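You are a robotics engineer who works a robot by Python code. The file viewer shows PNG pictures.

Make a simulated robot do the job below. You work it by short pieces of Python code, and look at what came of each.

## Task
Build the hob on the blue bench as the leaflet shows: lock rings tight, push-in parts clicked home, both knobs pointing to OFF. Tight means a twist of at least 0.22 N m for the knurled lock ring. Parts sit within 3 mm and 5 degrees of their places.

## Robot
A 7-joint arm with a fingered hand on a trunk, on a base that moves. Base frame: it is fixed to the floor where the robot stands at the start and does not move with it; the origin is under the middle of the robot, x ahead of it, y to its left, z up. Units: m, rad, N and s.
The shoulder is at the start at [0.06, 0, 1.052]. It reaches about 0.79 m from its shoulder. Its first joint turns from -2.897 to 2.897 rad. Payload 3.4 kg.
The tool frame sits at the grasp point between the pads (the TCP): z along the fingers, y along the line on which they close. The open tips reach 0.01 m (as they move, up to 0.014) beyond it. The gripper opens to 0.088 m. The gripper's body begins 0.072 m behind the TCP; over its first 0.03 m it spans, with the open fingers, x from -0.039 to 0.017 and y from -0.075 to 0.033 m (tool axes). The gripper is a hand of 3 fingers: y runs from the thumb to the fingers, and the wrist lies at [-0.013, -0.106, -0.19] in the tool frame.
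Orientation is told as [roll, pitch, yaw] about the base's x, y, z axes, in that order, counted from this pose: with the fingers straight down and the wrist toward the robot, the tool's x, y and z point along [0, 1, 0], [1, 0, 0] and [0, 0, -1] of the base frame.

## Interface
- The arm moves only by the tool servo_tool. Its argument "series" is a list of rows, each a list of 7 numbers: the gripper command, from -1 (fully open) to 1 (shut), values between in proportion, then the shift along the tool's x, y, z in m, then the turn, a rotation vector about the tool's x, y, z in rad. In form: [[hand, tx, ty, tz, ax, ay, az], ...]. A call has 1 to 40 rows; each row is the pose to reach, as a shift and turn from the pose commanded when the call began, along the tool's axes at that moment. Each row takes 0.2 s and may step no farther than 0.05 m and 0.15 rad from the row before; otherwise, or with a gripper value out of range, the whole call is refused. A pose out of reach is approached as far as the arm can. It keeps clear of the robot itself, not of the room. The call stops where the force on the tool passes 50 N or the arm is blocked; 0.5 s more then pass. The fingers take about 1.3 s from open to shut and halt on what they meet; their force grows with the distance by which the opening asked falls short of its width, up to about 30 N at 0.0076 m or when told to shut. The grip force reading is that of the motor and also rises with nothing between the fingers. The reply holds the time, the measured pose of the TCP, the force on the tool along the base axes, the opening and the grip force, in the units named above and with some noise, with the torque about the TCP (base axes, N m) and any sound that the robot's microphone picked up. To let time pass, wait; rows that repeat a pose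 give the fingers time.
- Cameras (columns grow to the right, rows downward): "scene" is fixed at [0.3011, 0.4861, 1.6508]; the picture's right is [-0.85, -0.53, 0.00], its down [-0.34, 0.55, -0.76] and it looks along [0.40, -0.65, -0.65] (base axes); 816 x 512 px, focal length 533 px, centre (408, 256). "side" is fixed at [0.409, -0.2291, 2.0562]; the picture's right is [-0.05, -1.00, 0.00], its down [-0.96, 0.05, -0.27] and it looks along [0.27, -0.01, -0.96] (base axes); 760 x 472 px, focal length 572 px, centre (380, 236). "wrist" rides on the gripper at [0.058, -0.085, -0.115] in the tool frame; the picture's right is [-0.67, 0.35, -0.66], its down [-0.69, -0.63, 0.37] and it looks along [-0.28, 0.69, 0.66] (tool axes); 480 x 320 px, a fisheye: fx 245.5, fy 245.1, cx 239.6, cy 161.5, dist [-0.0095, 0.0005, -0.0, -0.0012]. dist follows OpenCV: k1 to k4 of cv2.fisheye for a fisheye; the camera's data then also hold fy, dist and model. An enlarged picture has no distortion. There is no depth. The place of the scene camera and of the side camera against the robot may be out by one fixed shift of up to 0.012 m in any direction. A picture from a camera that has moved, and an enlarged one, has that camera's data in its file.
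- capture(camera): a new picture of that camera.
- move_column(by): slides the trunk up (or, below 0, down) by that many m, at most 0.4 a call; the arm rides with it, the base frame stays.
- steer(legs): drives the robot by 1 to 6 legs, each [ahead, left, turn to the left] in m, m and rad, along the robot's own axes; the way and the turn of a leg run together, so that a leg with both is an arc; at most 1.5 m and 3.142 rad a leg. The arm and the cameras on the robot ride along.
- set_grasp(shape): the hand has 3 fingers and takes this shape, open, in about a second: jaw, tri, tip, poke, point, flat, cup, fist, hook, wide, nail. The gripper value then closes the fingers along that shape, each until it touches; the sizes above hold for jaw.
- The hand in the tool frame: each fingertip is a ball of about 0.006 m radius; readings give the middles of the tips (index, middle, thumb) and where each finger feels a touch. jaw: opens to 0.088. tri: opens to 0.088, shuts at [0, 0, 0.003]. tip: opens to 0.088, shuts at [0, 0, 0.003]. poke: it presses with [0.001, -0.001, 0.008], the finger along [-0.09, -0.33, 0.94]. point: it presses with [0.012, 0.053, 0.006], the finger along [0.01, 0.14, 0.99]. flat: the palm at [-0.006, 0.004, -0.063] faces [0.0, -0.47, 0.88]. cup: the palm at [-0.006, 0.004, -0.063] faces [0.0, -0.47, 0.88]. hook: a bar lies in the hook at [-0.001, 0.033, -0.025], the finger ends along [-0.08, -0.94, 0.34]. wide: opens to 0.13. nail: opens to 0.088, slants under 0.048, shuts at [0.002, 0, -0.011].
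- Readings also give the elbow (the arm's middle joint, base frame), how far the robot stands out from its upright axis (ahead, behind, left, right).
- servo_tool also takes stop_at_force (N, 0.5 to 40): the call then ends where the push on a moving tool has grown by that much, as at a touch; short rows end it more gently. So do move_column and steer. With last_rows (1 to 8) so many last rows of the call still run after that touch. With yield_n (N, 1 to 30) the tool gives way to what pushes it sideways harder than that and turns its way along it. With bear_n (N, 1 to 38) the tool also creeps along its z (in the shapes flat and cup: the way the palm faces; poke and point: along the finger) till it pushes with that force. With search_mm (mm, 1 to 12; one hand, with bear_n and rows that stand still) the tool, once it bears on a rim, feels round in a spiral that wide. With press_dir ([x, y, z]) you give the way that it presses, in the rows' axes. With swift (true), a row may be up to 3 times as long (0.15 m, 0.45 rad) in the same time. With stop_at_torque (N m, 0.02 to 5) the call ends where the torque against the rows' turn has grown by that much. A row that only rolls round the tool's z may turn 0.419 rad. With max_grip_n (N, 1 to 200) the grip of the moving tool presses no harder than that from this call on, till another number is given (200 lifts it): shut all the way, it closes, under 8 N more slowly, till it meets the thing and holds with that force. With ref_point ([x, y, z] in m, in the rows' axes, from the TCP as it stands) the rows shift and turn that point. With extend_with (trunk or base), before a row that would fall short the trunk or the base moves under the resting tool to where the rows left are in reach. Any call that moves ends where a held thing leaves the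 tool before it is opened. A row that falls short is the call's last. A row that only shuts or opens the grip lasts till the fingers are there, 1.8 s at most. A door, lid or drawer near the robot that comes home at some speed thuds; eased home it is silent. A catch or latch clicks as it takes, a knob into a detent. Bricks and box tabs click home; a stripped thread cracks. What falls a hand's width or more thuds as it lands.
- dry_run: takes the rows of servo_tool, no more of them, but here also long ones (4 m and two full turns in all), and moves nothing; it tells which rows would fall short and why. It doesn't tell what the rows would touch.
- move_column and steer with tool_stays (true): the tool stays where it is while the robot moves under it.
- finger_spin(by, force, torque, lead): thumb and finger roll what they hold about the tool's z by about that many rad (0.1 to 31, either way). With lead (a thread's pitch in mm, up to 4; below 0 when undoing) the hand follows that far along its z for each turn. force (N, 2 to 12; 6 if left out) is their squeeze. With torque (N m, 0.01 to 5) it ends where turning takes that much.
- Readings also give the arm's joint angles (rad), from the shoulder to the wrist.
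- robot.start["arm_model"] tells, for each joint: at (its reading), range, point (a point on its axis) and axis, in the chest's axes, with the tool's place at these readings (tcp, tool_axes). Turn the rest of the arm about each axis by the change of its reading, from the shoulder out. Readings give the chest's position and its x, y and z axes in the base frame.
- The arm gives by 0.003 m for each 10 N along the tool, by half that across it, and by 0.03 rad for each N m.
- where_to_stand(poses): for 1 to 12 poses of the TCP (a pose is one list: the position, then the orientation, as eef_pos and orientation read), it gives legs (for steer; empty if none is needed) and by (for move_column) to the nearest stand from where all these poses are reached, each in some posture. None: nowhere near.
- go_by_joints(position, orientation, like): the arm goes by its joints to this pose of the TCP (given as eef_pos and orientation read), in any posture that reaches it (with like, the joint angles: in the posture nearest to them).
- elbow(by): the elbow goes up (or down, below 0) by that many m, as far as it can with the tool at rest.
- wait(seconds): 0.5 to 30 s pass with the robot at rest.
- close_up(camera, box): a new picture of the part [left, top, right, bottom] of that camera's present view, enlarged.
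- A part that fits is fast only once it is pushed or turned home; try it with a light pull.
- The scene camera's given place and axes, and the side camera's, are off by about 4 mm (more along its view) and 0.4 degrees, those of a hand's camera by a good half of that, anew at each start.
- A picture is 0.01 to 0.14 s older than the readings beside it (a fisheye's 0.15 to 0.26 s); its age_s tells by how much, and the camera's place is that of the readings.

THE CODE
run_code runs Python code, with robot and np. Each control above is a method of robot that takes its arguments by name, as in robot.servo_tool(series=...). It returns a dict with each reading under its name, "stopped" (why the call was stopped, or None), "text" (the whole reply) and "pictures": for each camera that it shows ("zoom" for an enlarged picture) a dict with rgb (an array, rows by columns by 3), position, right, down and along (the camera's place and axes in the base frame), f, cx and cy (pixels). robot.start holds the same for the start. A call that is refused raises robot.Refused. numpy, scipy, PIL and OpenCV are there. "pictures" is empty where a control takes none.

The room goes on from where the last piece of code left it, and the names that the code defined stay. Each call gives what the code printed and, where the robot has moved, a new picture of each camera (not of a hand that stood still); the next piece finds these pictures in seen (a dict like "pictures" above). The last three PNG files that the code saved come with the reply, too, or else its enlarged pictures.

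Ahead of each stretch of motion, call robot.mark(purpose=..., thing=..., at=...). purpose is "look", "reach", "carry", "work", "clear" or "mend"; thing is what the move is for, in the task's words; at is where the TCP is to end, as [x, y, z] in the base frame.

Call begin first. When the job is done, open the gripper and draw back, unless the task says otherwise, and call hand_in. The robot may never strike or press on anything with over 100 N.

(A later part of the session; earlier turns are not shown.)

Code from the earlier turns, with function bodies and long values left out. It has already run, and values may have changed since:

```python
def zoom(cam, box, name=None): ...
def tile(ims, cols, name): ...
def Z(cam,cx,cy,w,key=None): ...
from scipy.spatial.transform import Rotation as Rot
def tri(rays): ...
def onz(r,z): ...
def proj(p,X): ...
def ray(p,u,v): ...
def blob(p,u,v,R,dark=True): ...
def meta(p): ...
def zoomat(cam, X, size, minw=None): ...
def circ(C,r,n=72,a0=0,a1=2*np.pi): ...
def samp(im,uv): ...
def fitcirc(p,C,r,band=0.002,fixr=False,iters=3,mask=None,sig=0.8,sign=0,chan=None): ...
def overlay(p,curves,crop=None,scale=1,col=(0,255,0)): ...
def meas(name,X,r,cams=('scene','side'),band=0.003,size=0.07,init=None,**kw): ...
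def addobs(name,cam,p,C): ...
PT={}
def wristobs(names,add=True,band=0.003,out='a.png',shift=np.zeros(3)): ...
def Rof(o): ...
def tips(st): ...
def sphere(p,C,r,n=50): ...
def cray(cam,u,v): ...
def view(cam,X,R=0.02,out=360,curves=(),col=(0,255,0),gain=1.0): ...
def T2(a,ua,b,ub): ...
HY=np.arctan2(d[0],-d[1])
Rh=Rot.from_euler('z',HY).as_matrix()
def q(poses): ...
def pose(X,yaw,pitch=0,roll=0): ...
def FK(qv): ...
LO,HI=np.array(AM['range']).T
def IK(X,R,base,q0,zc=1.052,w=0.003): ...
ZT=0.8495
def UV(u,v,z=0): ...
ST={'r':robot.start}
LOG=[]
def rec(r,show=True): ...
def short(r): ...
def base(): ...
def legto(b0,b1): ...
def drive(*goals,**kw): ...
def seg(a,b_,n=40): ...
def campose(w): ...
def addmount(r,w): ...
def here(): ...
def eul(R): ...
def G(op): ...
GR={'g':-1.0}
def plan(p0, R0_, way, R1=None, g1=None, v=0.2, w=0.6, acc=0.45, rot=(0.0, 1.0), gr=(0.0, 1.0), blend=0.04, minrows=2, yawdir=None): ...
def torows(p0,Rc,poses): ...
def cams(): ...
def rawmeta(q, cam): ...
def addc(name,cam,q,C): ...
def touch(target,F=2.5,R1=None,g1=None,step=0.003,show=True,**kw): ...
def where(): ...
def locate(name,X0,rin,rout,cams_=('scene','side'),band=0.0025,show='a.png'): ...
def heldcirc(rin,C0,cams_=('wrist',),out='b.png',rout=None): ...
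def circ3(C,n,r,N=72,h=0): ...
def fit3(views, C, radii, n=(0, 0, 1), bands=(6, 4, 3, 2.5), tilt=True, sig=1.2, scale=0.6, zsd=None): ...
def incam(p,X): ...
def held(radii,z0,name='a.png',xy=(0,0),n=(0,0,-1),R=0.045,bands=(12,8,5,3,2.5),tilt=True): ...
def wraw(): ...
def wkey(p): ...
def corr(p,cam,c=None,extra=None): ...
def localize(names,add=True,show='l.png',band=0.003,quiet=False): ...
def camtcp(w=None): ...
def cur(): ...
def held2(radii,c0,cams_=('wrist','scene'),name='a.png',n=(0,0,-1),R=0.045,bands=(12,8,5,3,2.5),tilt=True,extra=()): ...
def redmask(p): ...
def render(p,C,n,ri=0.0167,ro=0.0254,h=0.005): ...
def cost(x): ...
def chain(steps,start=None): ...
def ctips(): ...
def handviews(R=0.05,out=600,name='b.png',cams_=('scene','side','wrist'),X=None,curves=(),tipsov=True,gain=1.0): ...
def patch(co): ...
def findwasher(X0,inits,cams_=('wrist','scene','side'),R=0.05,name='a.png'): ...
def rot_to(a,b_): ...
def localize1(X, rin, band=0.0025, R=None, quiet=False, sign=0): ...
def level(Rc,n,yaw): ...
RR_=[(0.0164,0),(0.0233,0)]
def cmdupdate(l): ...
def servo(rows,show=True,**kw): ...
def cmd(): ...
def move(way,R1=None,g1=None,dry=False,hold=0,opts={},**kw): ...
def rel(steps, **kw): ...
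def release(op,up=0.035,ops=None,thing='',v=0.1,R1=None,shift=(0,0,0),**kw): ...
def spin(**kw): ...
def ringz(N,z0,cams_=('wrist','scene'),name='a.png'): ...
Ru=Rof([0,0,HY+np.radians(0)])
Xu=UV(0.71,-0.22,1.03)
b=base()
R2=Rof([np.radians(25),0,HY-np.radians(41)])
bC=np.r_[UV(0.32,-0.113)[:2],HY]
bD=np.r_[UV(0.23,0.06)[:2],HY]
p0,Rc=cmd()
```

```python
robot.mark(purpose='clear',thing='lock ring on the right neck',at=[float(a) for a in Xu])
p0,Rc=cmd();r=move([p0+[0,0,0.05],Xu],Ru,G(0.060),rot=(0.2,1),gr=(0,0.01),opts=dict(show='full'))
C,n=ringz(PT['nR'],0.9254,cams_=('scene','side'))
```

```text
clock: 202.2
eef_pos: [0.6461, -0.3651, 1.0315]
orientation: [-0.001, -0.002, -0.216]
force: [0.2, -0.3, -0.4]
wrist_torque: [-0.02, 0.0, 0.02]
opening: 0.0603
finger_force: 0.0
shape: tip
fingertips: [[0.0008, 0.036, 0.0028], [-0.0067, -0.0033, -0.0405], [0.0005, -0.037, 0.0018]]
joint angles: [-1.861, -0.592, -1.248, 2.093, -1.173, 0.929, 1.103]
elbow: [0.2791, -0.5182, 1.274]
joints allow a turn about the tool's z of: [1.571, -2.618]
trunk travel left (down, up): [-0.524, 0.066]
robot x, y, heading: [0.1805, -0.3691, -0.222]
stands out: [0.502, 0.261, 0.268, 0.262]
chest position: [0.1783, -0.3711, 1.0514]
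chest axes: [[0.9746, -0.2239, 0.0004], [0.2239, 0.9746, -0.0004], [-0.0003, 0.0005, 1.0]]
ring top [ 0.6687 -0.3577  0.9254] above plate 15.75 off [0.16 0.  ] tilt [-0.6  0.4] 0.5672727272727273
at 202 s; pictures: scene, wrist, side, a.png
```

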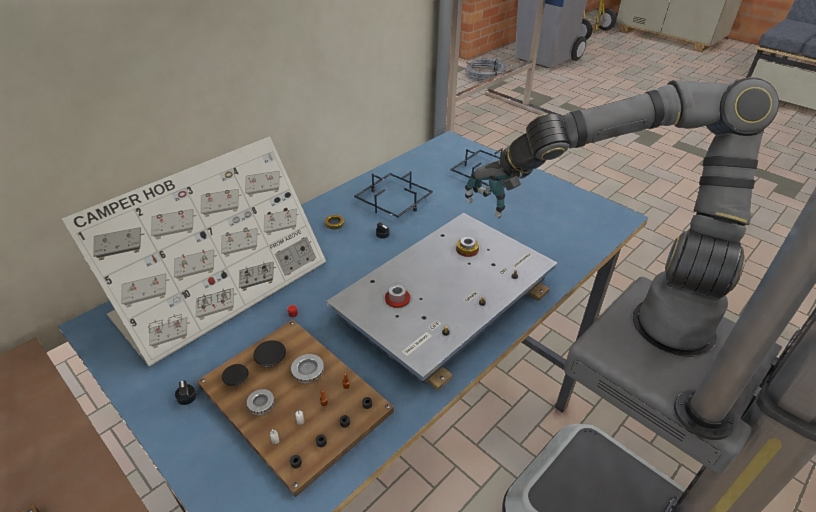

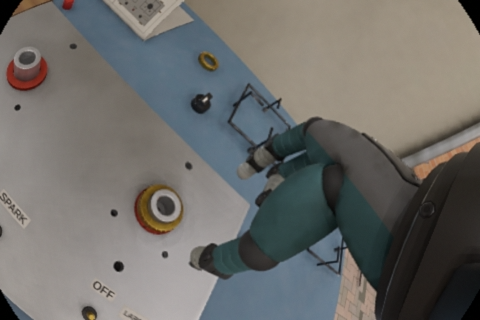

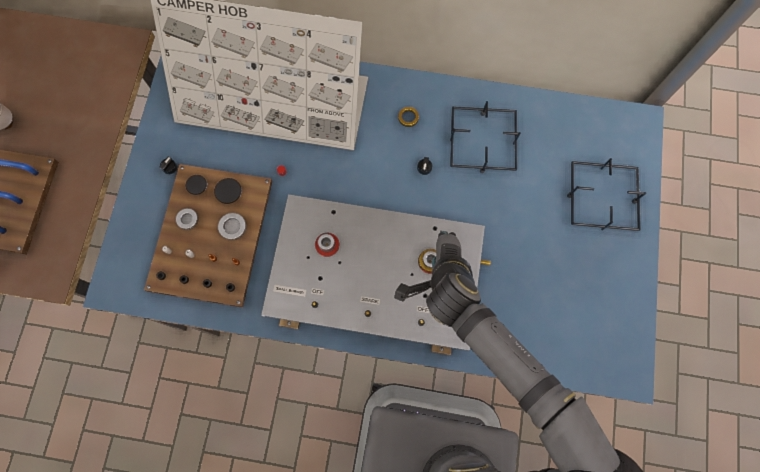

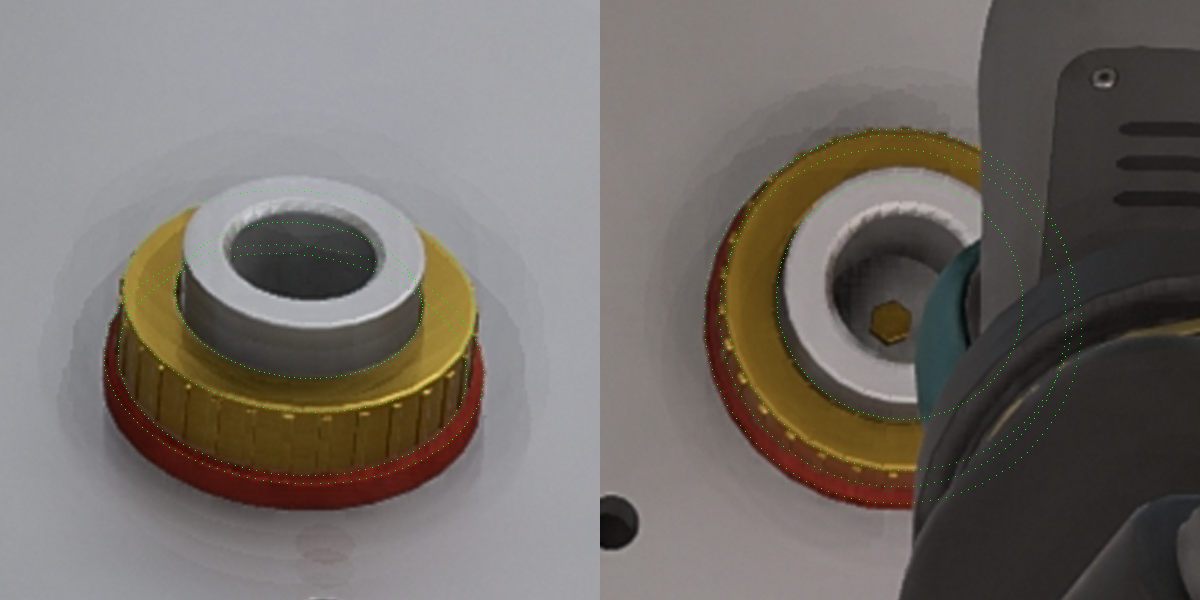

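```python
def simjoint(qa,qb,N=12):
    b=base();Rb=Rot.from_euler('z',b[2]).as_matrix();O=np.r_[b[:2],1.052]
    for t in np.linspace(0,1,N):
        p,R,pts=FK(qa+(qb-qa)*t);print(np.round(Rh.T@(O+Rb@p),3),'elbow',np.round(Rh.T@(O+Rb@pts[3]),2),'tilt',round(np.degrees(np.arccos(-R[2,2]))))
qa=np.array(ST['r']['joint angles']);Xj=UV(0.78,-0.31,1.05)
qb=IK(Xj,R2,base(),np.array([0,0.2,0,1.9,0,0.5,0.7]))[0];print(qb);simjoint(qa,qb)
```

```text
[ 0.0022 -0.0268  0.05    2.0219 -0.4091  0.4314  1.2138]
[ 0.711 -0.217  1.031] elbow [ 0.39 -0.44  1.27] tilt 0
[ 0.716 -0.23   1.057] elbow [ 0.36 -0.44  1.28] tilt 4
[ 0.719 -0.24   1.078] elbow [ 0.34 -0.43  1.29] tilt 8
[ 0.722 -0.248  1.093] elbow [ 0.32 -0.42  1.3 ] tilt 10
[ 0.725 -0.255  1.104] elbow [ 0.31 -0.4   1.3 ] tilt 13
[ 0.73  -0.26   1.108] elbow [ 0.3  -0.39  1.31] tilt 15
[ 0.736 -0.266  1.108] elbow [ 0.3  -0.37  1.31] tilt 16
[ 0.744 -0.271  1.102] elbow [ 0.3  -0.35  1.31] tilt 17
[ 0.752 -0.278  1.093] elbow [ 0.31 -0.34  1.31] tilt 19
[ 0.762 -0.287  1.08 ] elbow [ 0.32 -0.33  1.31] tilt 20
[ 0.771 -0.298  1.066] elbow [ 0.33 -0.32  1.31] tilt 22
[ 0.78 -0.31  1.05] elbow [ 0.34 -0.32  1.31] tilt 25
at 202 s; pictures: none, as the robot has not moved
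```

```python
import inspect
print(Xj, eul(R2), qb)
print({k:np.round(v,4).tolist() for k,v in PT.items()})
```

```text
[ 0.6961 -0.4689  1.05  ] [ 0.4363  0.     -0.9301] [ 0.0022 -0.0268  0.05    2.0219 -0.4091  0.4314  1.2138]
{'capL': [0.8581, 0.0701, 0.8775], 'capS': [0.8759, 0.1398, 0.8775], 'crL': [0.7761, 0.0593, 0.8786], 'crS': [0.7976, 0.157, 0.8786], 'eL': [0.6901, -0.1072, 0.9097], 'eR': [0.6435, -0.3183, 0.9096], 'g1': [0.6756, 0.2075, 0.8768], 'g2': [0.6648, 0.1587, 0.8768], 'g3': [0.654, 0.1098, 0.8768], 'g4': [0.6432, 0.061, 0.8768], 'gBL': [0.7856, -0.1621, 0.9096], 'gBR': [0.7391, -0.3733, 0.9097], 'gFL': [0.6449, -0.131, 0.9096], 'gFR': [0.5983, -0.3421, 0.9096], 'nL': [0.7151, -0.1465, 0.9336], 'nR': [0.6685, -0.3577, 0.9336], 'pL': [0.6759, -0.1717, 0.9097], 'pR': [0.6293, -0.3828, 0.9096], 'r1': [0.5002, -0.5982, 0.8604], 'r2': [1.0275, -0.3395, 0.8604], 'w1': [0.6197, -0.7465, 0.8543], 'w2': [0.9487, -0.8096, 0.8543], 'sL': [0.5898, -0.1185, 0.9269], 'sM': [0.567, -0.2241, 0.9264], 'sR': [0.5442, -0.3294, 0.9265], 'e1': [0.7272, 0.1959, 0.8982], 'e2': [0.7165, 0.147, 0.8981], 'p1': [0.7059, 0.0984, 0.9018], 'p2': [0.695, 0.0496, 0.9019], 'G2BL': [0.8891, -0.6974, 0.873], 'G2topB': [0.8789, -0.7693, 0.9041], 'w2b': [0.9472, -0.8671, 0.8543]}
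at 202 s; pictures: none, as the robot has not moved
```

```python
robot.mark(purpose='reach',thing='second lock ring',at=[1.0275,-0.3395,0.861])
r=robot.go_by_joints(position=[float(a) for a in Xj],orientation=[float(a) for a in eul(R2)],like=[float(a) for a in qb])
rec(r,'full');LOG[-1]['reset']=True;cmdupdate(LOG[-1])
print(cmd()[0],Rh.T@cmd()[0],Rh.T@PT['r2'])
```

```text
clock: 205.3
eef_pos: [0.695, -0.469, 1.0497]
orientation: [0.438, 0.0, -0.931]
force: [-0.2, -0.7, 0.0]
wrist_torque: [0.01, -0.02, 0.0]
opening: 0.0603
finger_force: 0.1
shape: tip
fingertips: [[0.0008, 0.036, 0.0028], [-0.0067, -0.0033, -0.0405], [0.0005, -0.037, 0.0018]]
joint angles: [-0.141, -0.021, -0.086, 2.011, -0.412, 0.438, 1.218]
elbow: [0.2619, -0.3893, 1.3116]
trunk travel left (down, up): [-0.524, 0.066]
robot x, y, heading: [0.1805, -0.3691, -0.222]
stands out: [0.565, 0.261, 0.268, 0.262]
chest position: [0.1783, -0.3709, 1.0515]
chest axes: [[0.9746, -0.2239, 0.0004], [0.2239, 0.9746, -0.0005], [-0.0003, 0.0006, 1.0]]
[ 0.695  -0.469   1.0497] [ 0.7789 -0.3103  1.0497] [ 1.0762 -0.1129  0.8604]
at 205 s; pictures: scene, wrist, side
```

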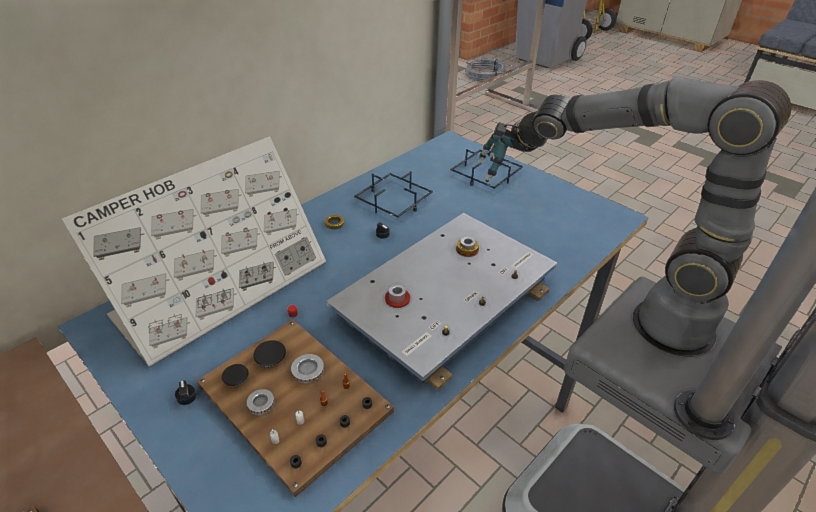

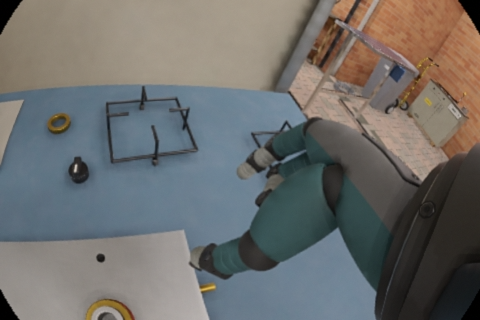

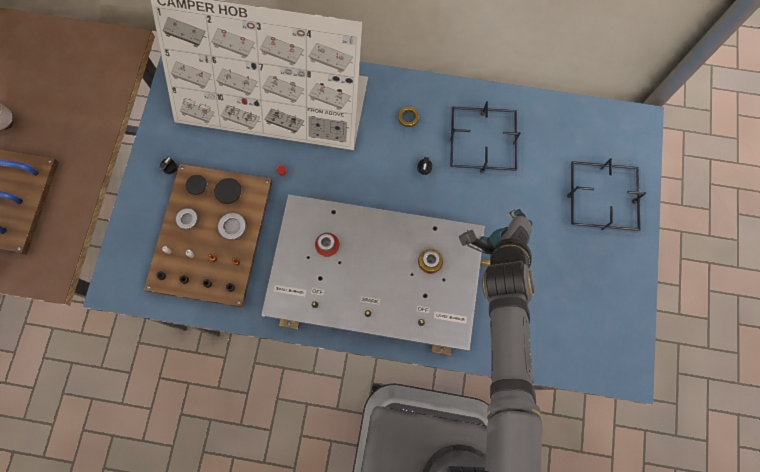

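```python
Xr=np.r_[PT['r2'][:2],0.861]
for n,t in dict(cam=[0.058,-0.085,-0.115],wrist=[-0.013,-0.106,-0.19],idx=[0,0.036,0.003],th=[0,-0.037,0.003],b1=[-0.039,0.033,-0.072],b2=[0.017,0.033,-0.072],b3=[-0.039,-0.075,-0.072],kn=[-0.01,0.03,-0.02]).items(): print(n,np.round(Rh.T@(Xr+R2@np.array(t)),3))
print(Rh.T@R2)
drive((0.32,-0.113))
LOG[-1]['reset']=True;cmdupdate(LOG[-1]);print(Rh.T@cmd()[0])
```

```text
cam [ 1.015 -0.054  0.99 ]
wrist [ 0.936 -0.113  1.028]
idx [ 1.104 -0.136  0.858]
th [ 1.049 -0.088  0.858]
b1 [ 1.058 -0.184  0.91 ]
b2 [ 1.091 -0.146  0.933]
b3 [ 0.976 -0.113  0.91 ]
kn [ 1.087 -0.146  0.875]
[[ 0.5946  0.7547  0.2773]
 [ 0.684  -0.6561  0.319 ]
 [ 0.4226  0.     -0.9063]]
clock: 207.3 | eef_pos: [0.8036, -0.2766, 1.0506] | orientation: [0.437, 0.001, -0.926] | force: [-0.4, -0.4, -0.1] | wrist_torque: [-0.01, 0.02, 0.01] | opening: 0.0603 | finger_force: 0.0 | fingertips: [[0.0008, 0.036, 0.0028], [-0.0067, -0.0033, -0.0405], [0.0005, -0.037, 0.0018]]
base uv [ 0.3163 -0.1189] heading off -0.004475275461741257
[ 0.8441 -0.0992  1.0506]
at 207 s; pictures: scene, wrist, side
```

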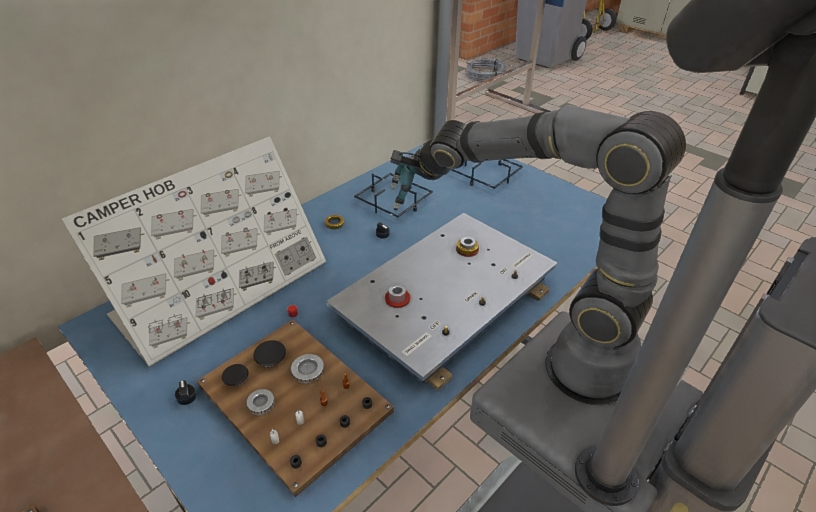

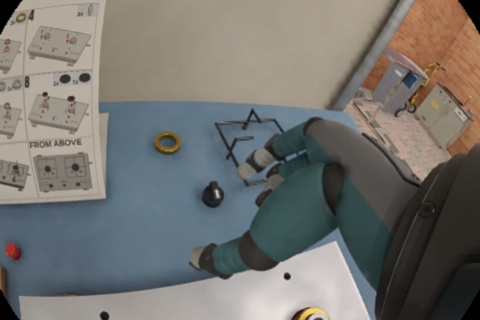

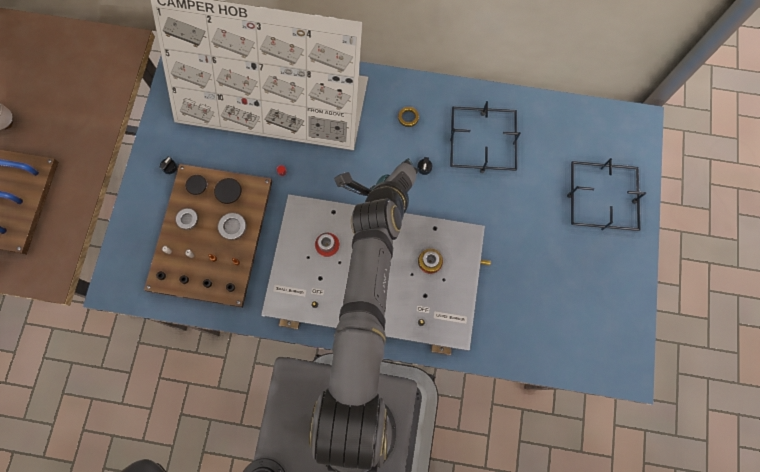

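```python
C=locate('r2',PT['r2'],0.0164,0.0233);print(C,PT['r2'])
Xh=np.r_[PT['r2'][:2],0.888]
move([Xh+[0,0,0.06]-0.02*Rh[:,0],Xh],R1=R2,g1=G(0.062),dry=True)
chain([(Xh,R2),(Xr,R2)])
```

```text
r2 scene [ 1.0276 -0.3397  0.8604] 0.15
r2 side [ 1.0276 -0.3394  0.8604] 0.07
[ 1.0276 -0.3396  0.8604] [ 1.0275 -0.3395  0.8604]
10 every row is in reach
8 every row is in reach
at 207 s; pictures: scene, wrist, side, a.png
```

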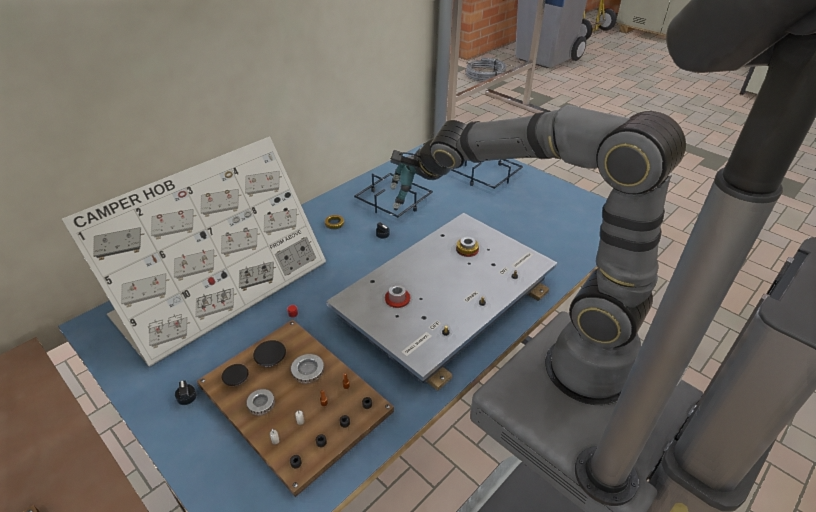

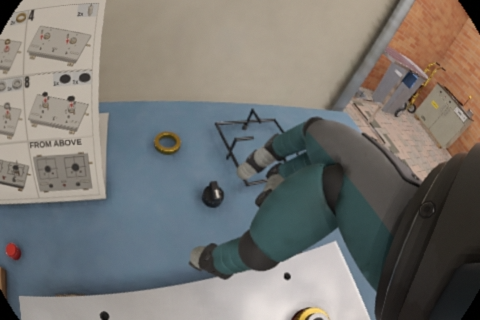

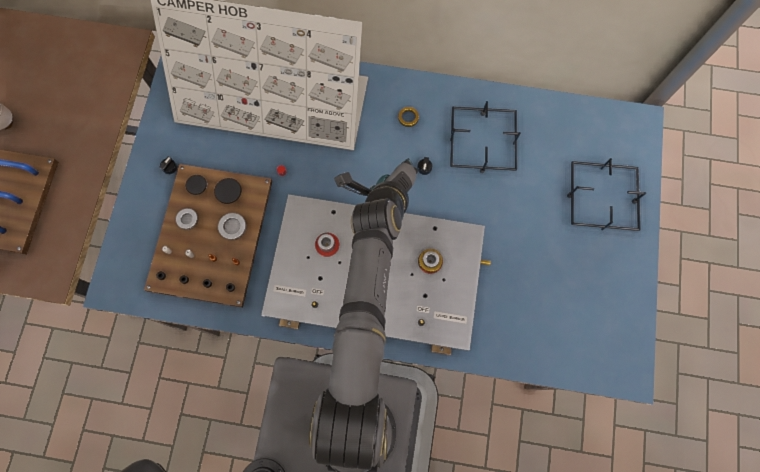

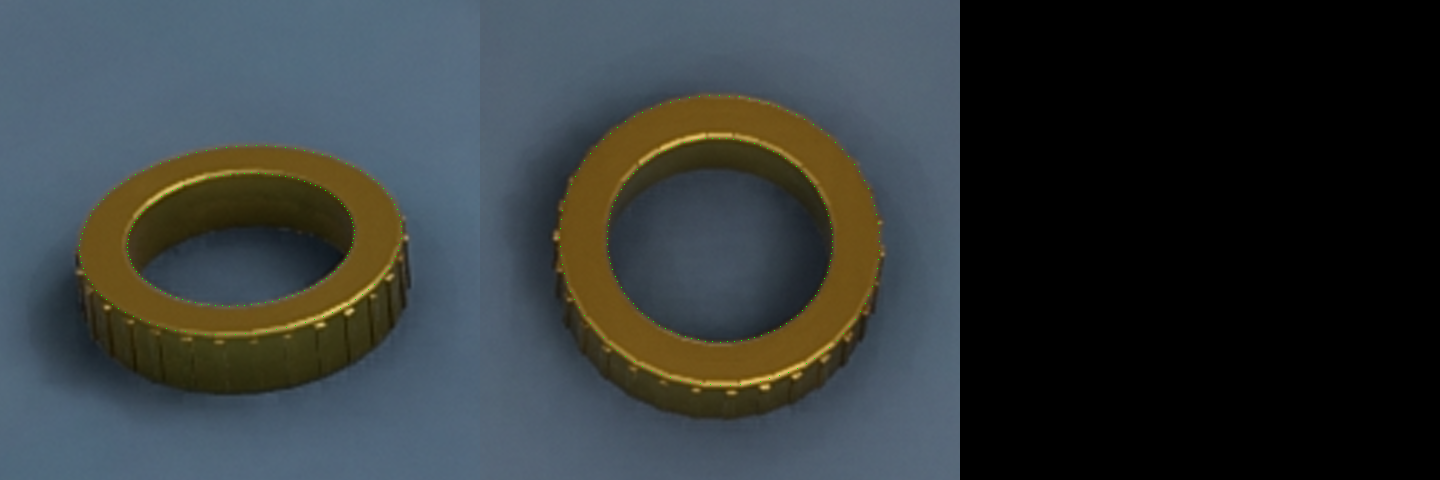

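```python
robot.mark(purpose='reach',thing='second lock ring',at=[float(a) for a in Xr])
Xh=np.r_[PT['r2'][:2],0.884]
move([Xh+[0,0,0.06]-0.02*Rh[:,0],Xh],R1=R2,g1=G(0.062))
im=localize1(PT['r2'],0.0164);tile([im],1,'l.png')
pc,Rc=cur();print('tcp',pc,'err',(pc-Xh)*1e3,eul(Rc),eul(R2));print(ctips(),ctips()[[0,2]].mean(0)-PT['r2'])
handviews(0.05,500)
```

```text
clock: 209.8 | eef_pos: [1.0278, -0.3402, 0.8825] | orientation: [0.436, 0.002, -0.925] | force: [0.1, -0.1, 0.2] | wrist_torque: [-0.01, 0.0, -0.01] | opening: 0.0612 | finger_force: 0.0 | fingertips: [[0.0008, 0.036, 0.0028], [-0.0067, -0.0033, -0.0405], [0.0002, -0.0376, 0.0019]] | joints allow a turn about the tool's z of: [0.175, -1.047]
localized on one circle: r 16.41 e 0.05 corr [ 0.64  0.34  0.   -1.04  0.39 -0.74]
tcp [ 1.0282 -0.3417  0.8833] err [ 0.6993 -2.1906 -0.6882] [ 0.4362  0.0017 -0.9251] [ 0.4363  0.     -0.9301]
[[ 1.0514 -0.3693  0.8811]
 [ 1.0077 -0.353   0.9172]
 [ 1.0064 -0.311   0.8817]] [ 0.0014 -0.0007  0.021 ]
at 210 s; pictures: scene, wrist, side, l.png, b.png
```

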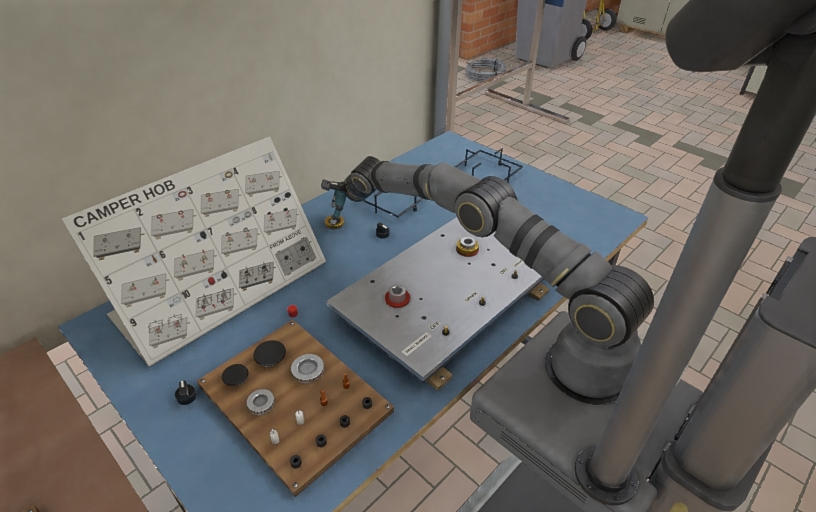

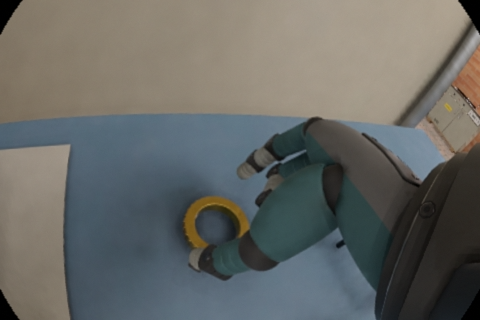

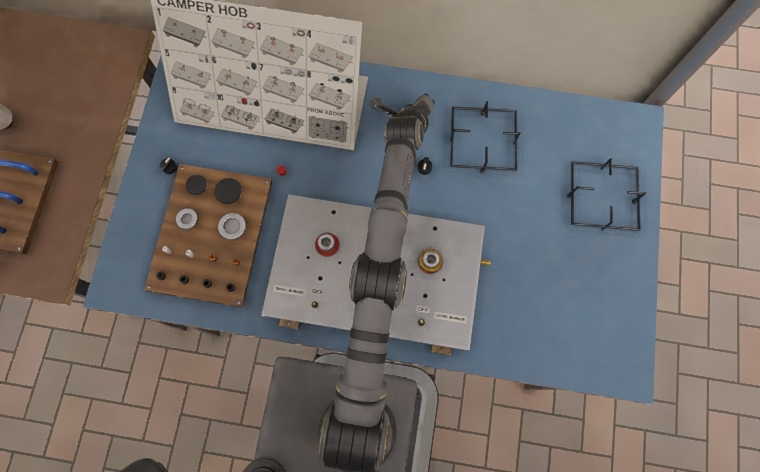

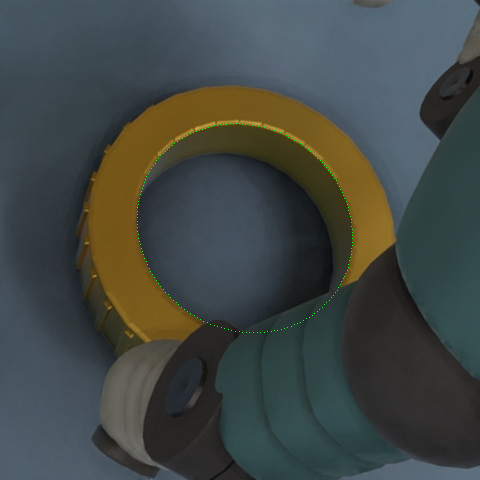

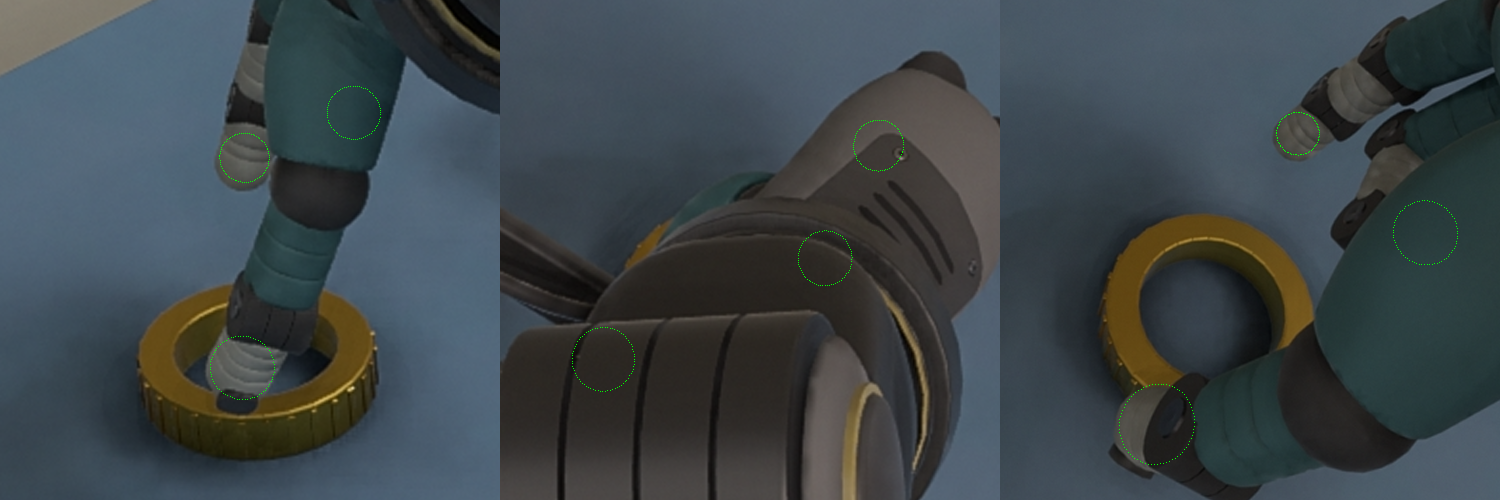

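```python
pc,Rc=cur();off=Rc@np.array([0.0002,-0.0003,0.0033])
tg=np.r_[PT['r2'][:2]-off[:2],0.8607];d=tg-pc;print(d)
rel([(d*[0.6,0.6,0.3],None),(d*[1,1,0.65],None),(d*[1,1,0.9],None),(d,None),(d,G(0.049)),(d,G(0.036)),(d,None if False else G(0.036))],max_grip_n=8)
print(ST['r']['text'])
handviews(0.05,500)
```

```text
[-0.0018  0.001  -0.0226]
clock: 212.4 | eef_pos: [1.0261, -0.3392, 0.8614] | orientation: [0.438, 0.003, -0.924] | force: [0.5, -0.4, -0.3] | mean force: [0.39, -0.15, -0.1] | wrist_torque: [0.01, 0.03, -0.03] | opening: 0.0401 | finger_force: 8.1 | fingertips: [[0.0002, 0.025, 0.0031], [-0.0068, -0.0026, -0.0449], [0.0002, -0.0282, 0.002]] | touch: [[0.0, 0.0229, 0.0034], -, [0.0, -0.0242, 0.0023]] | joints allow a turn about the tool's z of: [0.175, -1.047]
clock: 212.4
eef_pos: [1.0261, -0.3392, 0.8614]
orientation: [0.438, 0.003, -0.924]
force: [0.5, -0.4, -0.3]
mean force: [0.39, -0.15, -0.1]
wrist_torque: [0.01, 0.03, -0.03]
opening: 0.0401
finger_force: 8.1
shape: tip
fingertips: [[0.0002, 0.025, 0.0031], [-0.0068, -0.0026, -0.0449], [0.0002, -0.0282, 0.002]]
touch: [[0.0, 0.0229, 0.0034], -, [0.0, -0.0242, 0.0023]]
joint angles: [-0.023, 1.208, -0.033, 0.744, -0.267, 0.457, 1.073]
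elbow: [0.594, -0.2456, 1.1136]
joints allow a turn about the tool's z of: [0.175, -1.047]
trunk travel left (down, up): [-0.524, 0.066]
robot x, y, heading: [0.2836, -0.1836, -0.219]
stands out: [0.789, 0.271, 0.272, 0.273]
chest position: [0.2864, -0.1819, 1.0509]
chest axes: [[0.9762, -0.217, -0.0003], [0.217, 0.9762, -0.0005], [0.0004, 0.0004, 1.0]]
at 212 s; pictures: scene, wrist, side, b.png
```

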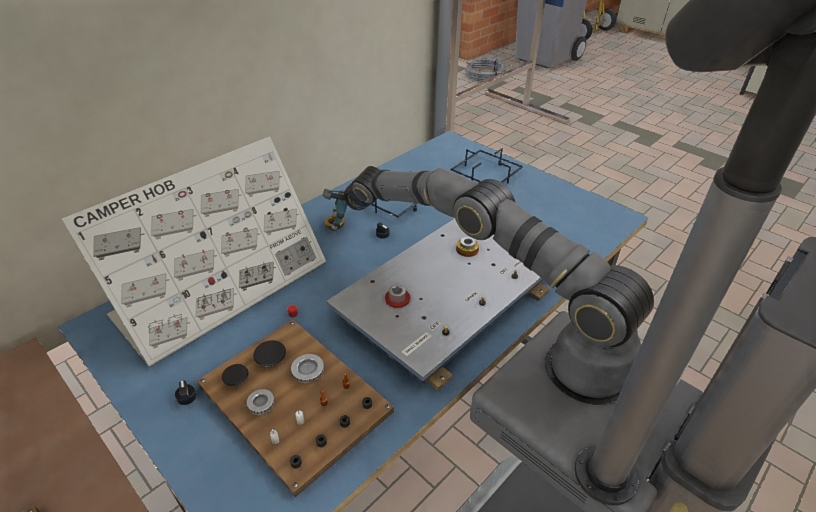

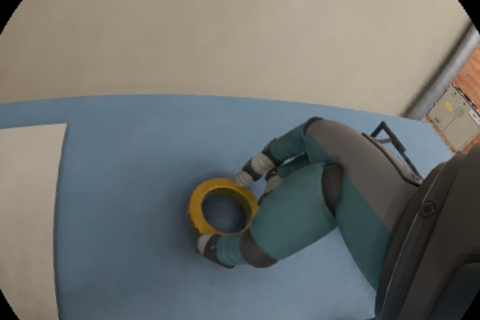

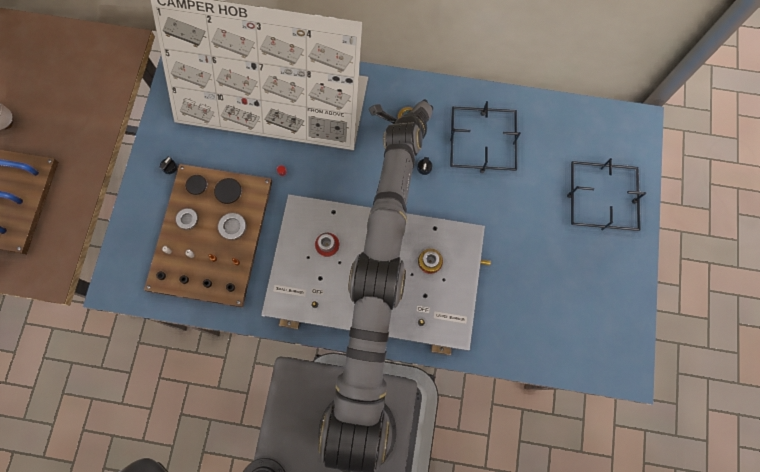

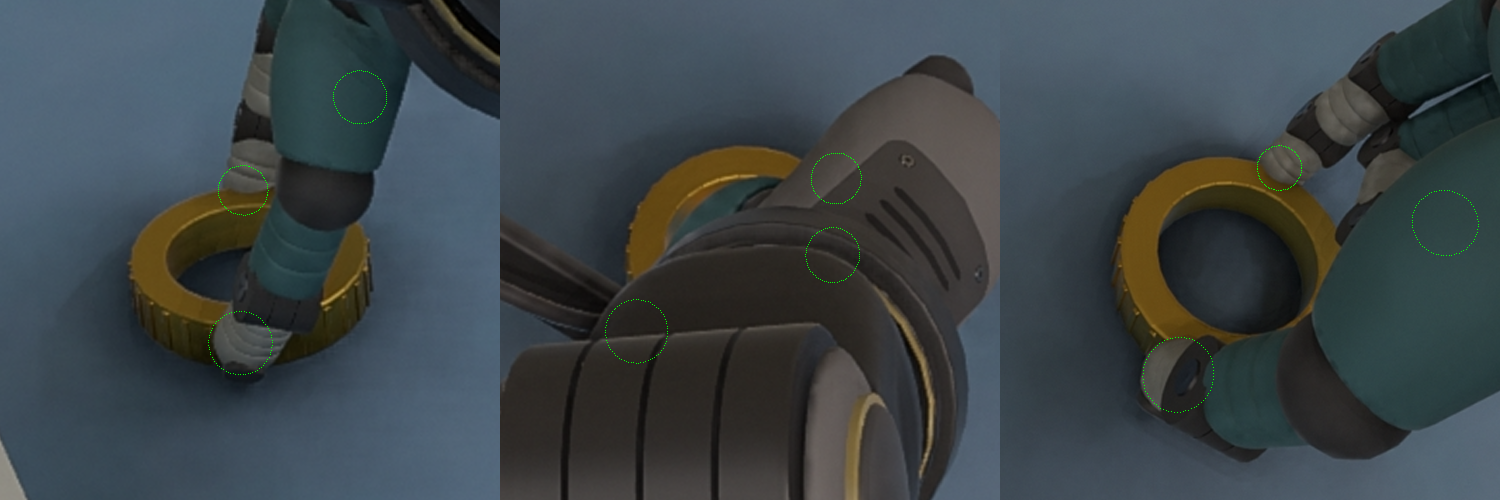

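```python
q0=np.array(ST['r']['joint angles']);bD=np.r_[UV(0.23,0.06)[:2],HY]
print(LO,HI)
Xn=np.r_[PT['nL'][:2],0.932]
for yaw in (-70,-55,-41,-25,-10,0,15):
    out=[]
    for roll in (25,0):
        R=Rof([np.radians(roll),0,HY+np.radians(yaw)]);qv,e1,e2=IK(Xn,R,bD,qb);out.append((np.round(qv,2).tolist(),round(e1,4)))
    print(yaw,out)
```

```text
[-2.8623 -1.4661 -2.5656  0.0349 -2.8623 -2.0071 -3.002 ] [2.8623 2.0595 2.5656 2.5656 2.8623 2.0071 3.002 ]
-70 [([-0.14, 0.18, -0.09, 2.21, -1.29, 0.51, 2.53], np.float64(0.0)), ([-0.22, 0.37, -0.12, 1.85, -0.77, 0.91, 1.81], np.float64(0.0))]
-55 [([-0.01, 0.14, -0.07, 2.27, -1.51, 0.26, 2.46], np.float64(0.0)), ([-0.16, 0.29, -0.1, 1.97, -0.85, 0.72, 1.65], np.float64(0.0))]
-41 [([-0.14, 0.14, -0.31, 2.27, -0.4, -0.03, 1.11], np.float64(0.0)), ([-0.1, 0.23, -0.08, 2.05, -0.88, 0.53, 1.45], np.float64(0.0))]
-25 [([0.41, 0.18, 0.13, 2.21, 1.46, 0.23, -1.08], np.float64(0.0)), ([0.01, 0.19, -0.04, 2.1, -0.76, 0.32, 1.05], np.float64(0.0))]
-10 [([1.48, 0.68, 1.29, 2.11, -0.55, 0.24, 0.35], np.float64(0.0)), ([0.41, 0.19, 0.3, 2.12, -0.37, 0.21, 0.37], np.float64(0.0))]
0 [([1.48, 0.82, 1.32, 2.01, -0.47, 0.38, 0.06], np.float64(0.0)), ([0.93, 0.27, 0.8, 2.1, -0.29, 0.22, 0.05], np.float64(0.0))]
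15 [([1.4, 0.93, 1.28, 1.85, -0.3, 0.6, -0.34], np.float64(0.0)), ([1.31, 0.54, 1.21, 2.04, -0.53, 0.34, -0.11], np.float64(0.0))]
at 212 s; pictures: none, as the robot has not moved
```

```python
tg={'nLlean':(PT['nL'],0.932,25,-41),'nL':(PT['nL'],0.932,0,-20),'eL':(PT['eL'],0.93,0,0),'pL':(PT['pL'],0.93,0,-15),'eR':(PT['eR'],0.93,0,-10),'pR':(PT['pR'],0.93,0,-30),'gFL':(PT['gFL'],0.92,0,-60),'gFL0':(PT['gFL'],0.92,0,0),'gBR':(PT['gBR'],0.92,0,-30),'g4':(PT['g4'],0.878,0,0),'g4hi':(PT['g4'],0.97,0,0),'p2':(PT['p2'],0.89,0,-15),'e1':(PT['e1'],0.89,0,0),'capS':(PT['capS'],0.878,0,0),'sM':(PT['sM'],0.93,0,-20)}
for bu,zc in ((0.23,1.052),(0.23,0.95),(0.18,1.052),(0.18,0.97),(0.2,0.92)):
    b_=np.r_[UV(bu,0.06)[:2],HY];print('base u',bu,'zc',zc)
    s=''
    for n,(X,z,roll,yaw) in tg.items():
        R=Rof([np.radians(roll),0,HY+np.radians(yaw)]);d=Rh.T@(np.r_[X[:2],0]-UV(bu+0.06,0.06)*[1,1,0]);br=np.arctan2(d[1],d[0])
        qv,e1,e2=IK(np.r_[X[:2],z],R,b_,np.array([br,0.2,0,2.0,0,0.5,0.5]),zc=zc,w=0.003)
        s+=f'{n}:j4={qv[3]:.2f},j6={qv[5]:.2f},j3={qv[2]:.1f}'+(f',ERR{e1*1e3:.0f}' if e1>0.001 else '')+' | '
    print(s)
```

```text
base u 0.23 zc 1.052
nLlean:j4=2.27,j6=-0.02,j3=-0.2 | nL:j4=2.11,j6=0.25,j3=-0.3 | eL:j4=2.26,j6=0.17,j3=0.1 | pL:j4=2.23,j6=0.17,j3=-0.1 | eR:j4=1.94,j6=0.39,j3=0.1 | pR:j4=1.82,j6=0.30,j3=0.0 | gFL:j4=2.25,j6=0.73,j3=-0.1 | gFL0:j4=2.40,j6=0.18,j3=-0.2 | gBR:j4=1.45,j6=0.39,j3=-0.1 | g4:j4=2.49,j6=0.33,j3=0.4 | g4hi:j4=2.40,j6=0.39,j3=0.7 | p2:j4=2.24,j6=0.50,j3=0.2 | e1:j4=1.91,j6=0.58,j3=0.2 | capS:j4=1.30,j6=0.50,j3=-0.2 | sM:j4=2.48,j6=0.16,j3=-0.9 | 
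base u 0.23 zc 0.95
nLlean:j4=2.14,j6=0.33,j3=-0.1 | nL:j4=1.96,j6=0.57,j3=-0.1 | eL:j4=2.10,j6=0.52,j3=-0.1 | pL:j4=2.08,j6=0.52,j3=-0.2 | eR:j4=1.79,j6=0.68,j3=-0.4 | pR:j4=1.67,j6=0.61,j3=-0.4 | gFL:j4=2.11,j6=0.97,j3=0.1 | gFL0:j4=2.24,j6=0.50,j3=-0.4 | gBR:j4=1.30,j6=0.67,j3=-0.2 | g4:j4=2.39,j6=0.42,j3=0.6 | g4hi:j4=2.18,j6=0.73,j3=0.4 | p2:j4=2.14,j6=0.66,j3=0.5 | e1:j4=1.82,j6=0.78,j3=0.4 | capS:j4=1.20,j6=0.74,j3=0.0 | sM:j4=2.30,j6=0.55,j3=-0.5 | 
base u 0.18 zc 1.052
nLlean:j4=2.06,j6=0.03,j3=-0.2 | nL:j4=1.89,j6=0.30,j3=-0.3 | eL:j4=2.05,j6=0.21,j3=0.2 | pL:j4=2.02,j6=0.22,j3=-0.1 | eR:j4=1.74,j6=0.38,j3=0.3 | pR:j4=1.61,j6=0.36,j3=-0.0 | gFL:j4=2.04,j6=0.70,j3=-0.4 | gFL0:j4=2.20,j6=0.16,j3=0.5 | gBR:j4=1.14,j6=0.52,j3=-0.1 | g4:j4=2.31,j6=0.30,j3=0.3 | g4hi:j4=2.23,j6=0.42,j3=0.4 | p2:j4=2.05,j6=0.43,j3=-0.1 | e1:j4=1.73,j6=0.51,j3=-0.0 | capS:j4=0.93,j6=0.63,j3=-0.1 | sM:j4=2.31,j6=0.18,j3=-0.3 | 
base u 0.18 zc 0.97
nLlean:j4=1.97,j6=0.29,j3=-0.2 | nL:j4=1.78,j6=0.54,j3=-0.1 | eL:j4=1.94,j6=0.47,j3=0.0 | pL:j4=1.91,j6=0.47,j3=-0.2 | eR:j4=1.63,j6=0.63,j3=-0.1 | pR:j4=1.50,j6=0.59,j3=-0.2 | gFL:j4=1.94,j6=0.93,j3=-0.1 | gFL0:j4=2.10,j6=0.44,j3=-0.2 | gBR:j4=1.01,j6=0.73,j3=-0.1 | g4:j4=2.25,j6=0.40,j3=0.4 | g4hi:j4=2.08,j6=0.64,j3=0.4 | p2:j4=1.98,j6=0.62,j3=0.2 | e1:j4=1.66,j6=0.71,j3=0.2 | capS:j4=0.84,j6=0.81,j3=-0.0 | sM:j4=2.19,j6=0.45,j3=-0.5 | 
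base u 0.2 zc 0.92
nLlean:j4=1.96,j6=0.43,j3=-0.1 | nL:j4=1.76,j6=0.67,j3=-0.1 | eL:j4=1.91,j6=0.62,j3=-0.1 | pL:j4=1.89,j6=0.62,j3=-0.2 | eR:j4=1.61,j6=0.77,j3=-0.3 | pR:j4=1.48,j6=0.72,j3=-0.3 | gFL:j4=1.92,j6=1.05,j3=0.0 | gFL0:j4=2.07,j6=0.59,j3=-0.3 | gBR:j4=1.03,j6=0.83,j3=-0.2 | g4:j4=2.24,j6=0.52,j3=0.5 | g4hi:j4=2.01,j6=0.80,j3=0.4 | p2:j4=1.98,j6=0.74,j3=0.4 | e1:j4=1.66,j6=0.84,j3=0.4 | capS:j4=0.91,j6=0.89,j3=0.0 | sM:j4=2.14,j6=0.63,j3=-0.5 |
at 212 s; pictures: none, as the robot has not moved
```

```python
robot.mark(purpose='carry',thing='second lock ring',at=[float(PT['nL'][0]),float(PT['nL'][1]),0.93])
bu=Rh[:2,:2].T@base()[:2];nu=Rh.T@PT['nL']
Xa=UV(nu[0]+bu[0]-0.21,nu[1]+bu[1]-0.06,1.085)
p0,_=cmd()
move([p0+[0,0,0.09],Xa],v=0.22,blend=0.06)
C,n,hc=held2(RR_,[0,-0.001,0.0008],n=cmd()[1].T@np.array([0,0,1.]),cams_=('wrist','scene'))
```

```text
clock: 215.5 | eef_pos: [0.7814, -0.3427, 1.0857] | orientation: [0.438, 0.001, -0.924] | force: [0.4, 0.3, -0.1] | wrist_torque: [0.0, -0.04, 0.01] | opening: 0.0395 | finger_force: 7.4 | fingertips: [[0.0002, 0.025, 0.0031], [-0.0071, -0.002, -0.049], [-0.0018, -0.0282, 0.0016]] | touch: [[0.0, 0.0222, 0.0024], -, [-0.0002, -0.0244, 0.0011]] | joints allow a turn about the tool's z of: [1.92, 0.0]
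held: world [ 0.7811 -0.3432  1.0842] tilt deg [2.03 1.53] | in tool [-0.55 -0.98  1.63] q 0.57
at 216 s; pictures: scene, wrist, side, a.png
```

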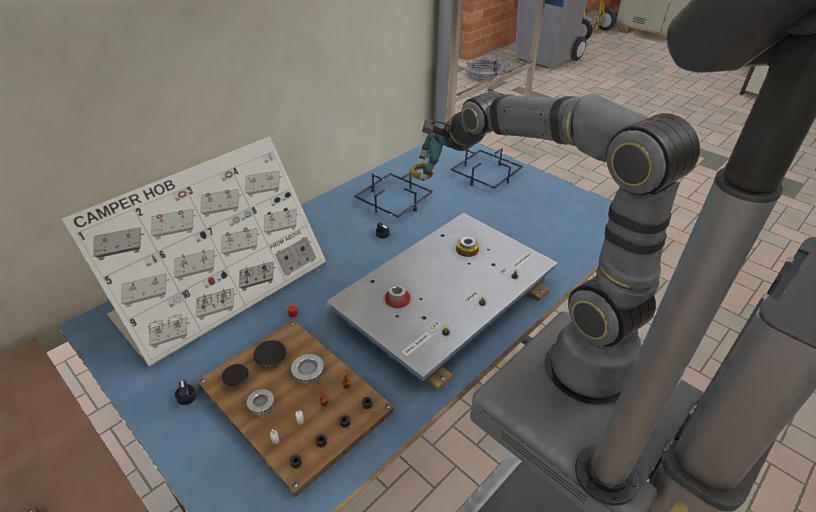

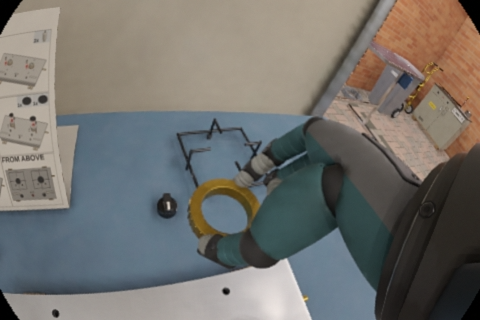

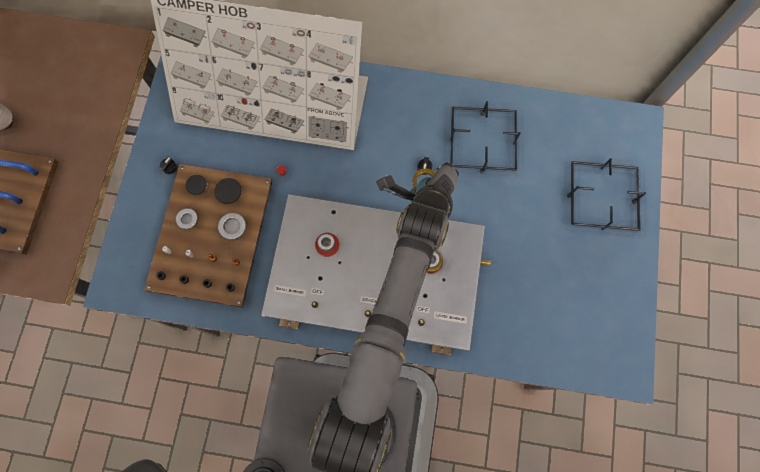

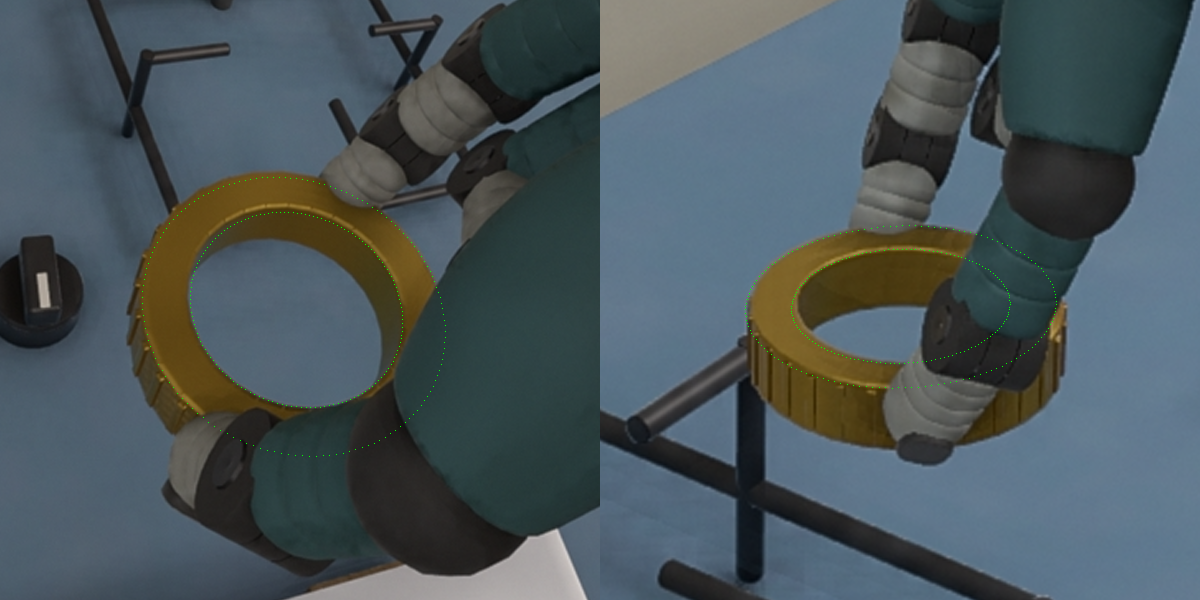

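```python
drive((0.21,0.06))
print(Rh.T@np.array(ST['r']['eef_pos']))
r=robot.move_column(by=-0.11);rec(r,'full');LOG[-1]['reset']=True;cmdupdate(LOG[-1])
localize(['gBL','gBR','eL','pL','gFL','eR','pR','nL'])
C,n,hc=held2(RR_,[0,-0.001,0.0008],n=cmd()[1].T@np.array([0,0,1.]),cams_=('wrist','scene'))
print((C-PT['nL'])*1e3)
```

```text
clock: 217.2 | eef_pos: [0.7139, -0.1479, 1.0845] | orientation: [0.437, 0.002, -0.923] | force: [0.6, -0.8, -0.9] | wrist_torque: [0.03, 0.04, 0.01] | opening: 0.0395 | finger_force: 8.2 | fingertips: [[0.0002, 0.025, 0.0031], [-0.0071, -0.002, -0.049], [-0.0018, -0.0282, 0.0016]] | touch: [[0.0006, 0.0225, 0.0029], -, [-0.0004, -0.0233, 0.0018]]
base uv [0.2114 0.0559] heading off 0.0005247245382587473
[0.729  0.0075 1.0845]
clock: 219.0
eef_pos: [0.7142, -0.1479, 0.9781]
orientation: [0.438, 0.0, -0.92]
force: [-0.4, 0.4, -0.7]
wrist_torque: [0.0, 0.02, 0.0]
opening: 0.0395
finger_force: 8.2
shape: tip
fingertips: [[0.0002, 0.025, 0.0031], [-0.0071, -0.002, -0.049], [-0.0018, -0.0282, 0.0016]]
touch: [[0.0001, 0.0222, 0.0028], -, [-0.0002, -0.0238, 0.0026]]
joint angles: [0.166, -0.07, 0.002, 1.943, -0.04, 0.508, 0.719]
elbow: [0.2922, -0.007, 1.1987]
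trunk travel left (down, up): [-0.414, 0.176]
robot x, y, heading: [0.2186, 0.0094, -0.214]
stands out: [0.55, 0.253, 0.248, 0.251]
chest position: [0.2174, 0.0145, 0.9418]
chest axes: [[0.9769, -0.2138, 0.0004], [0.2138, 0.9769, -0.0005], [-0.0003, 0.0005, 1.0]]
  rejected gBR 4.62 0.37
  rejected eR 3.6 0.31
  rejected pR 4.76 0.23
  rejected nL 15.99 0.33
localized with ['gBL', 'eL', 'pL'] corr [ 0.64  0.01  0.4   0.25  0.05 -0.74] res mm [0.01 0.02 0.  ]
held: world [ 0.7134 -0.1463  0.9756] tilt deg [-0.51  0.84] | in tool [-0.09 -1.27  0.94] q 0.57
[-1.6905  0.2163 42.0441]
at 219 s; pictures: scene, wrist, side, l.png, a.png
```

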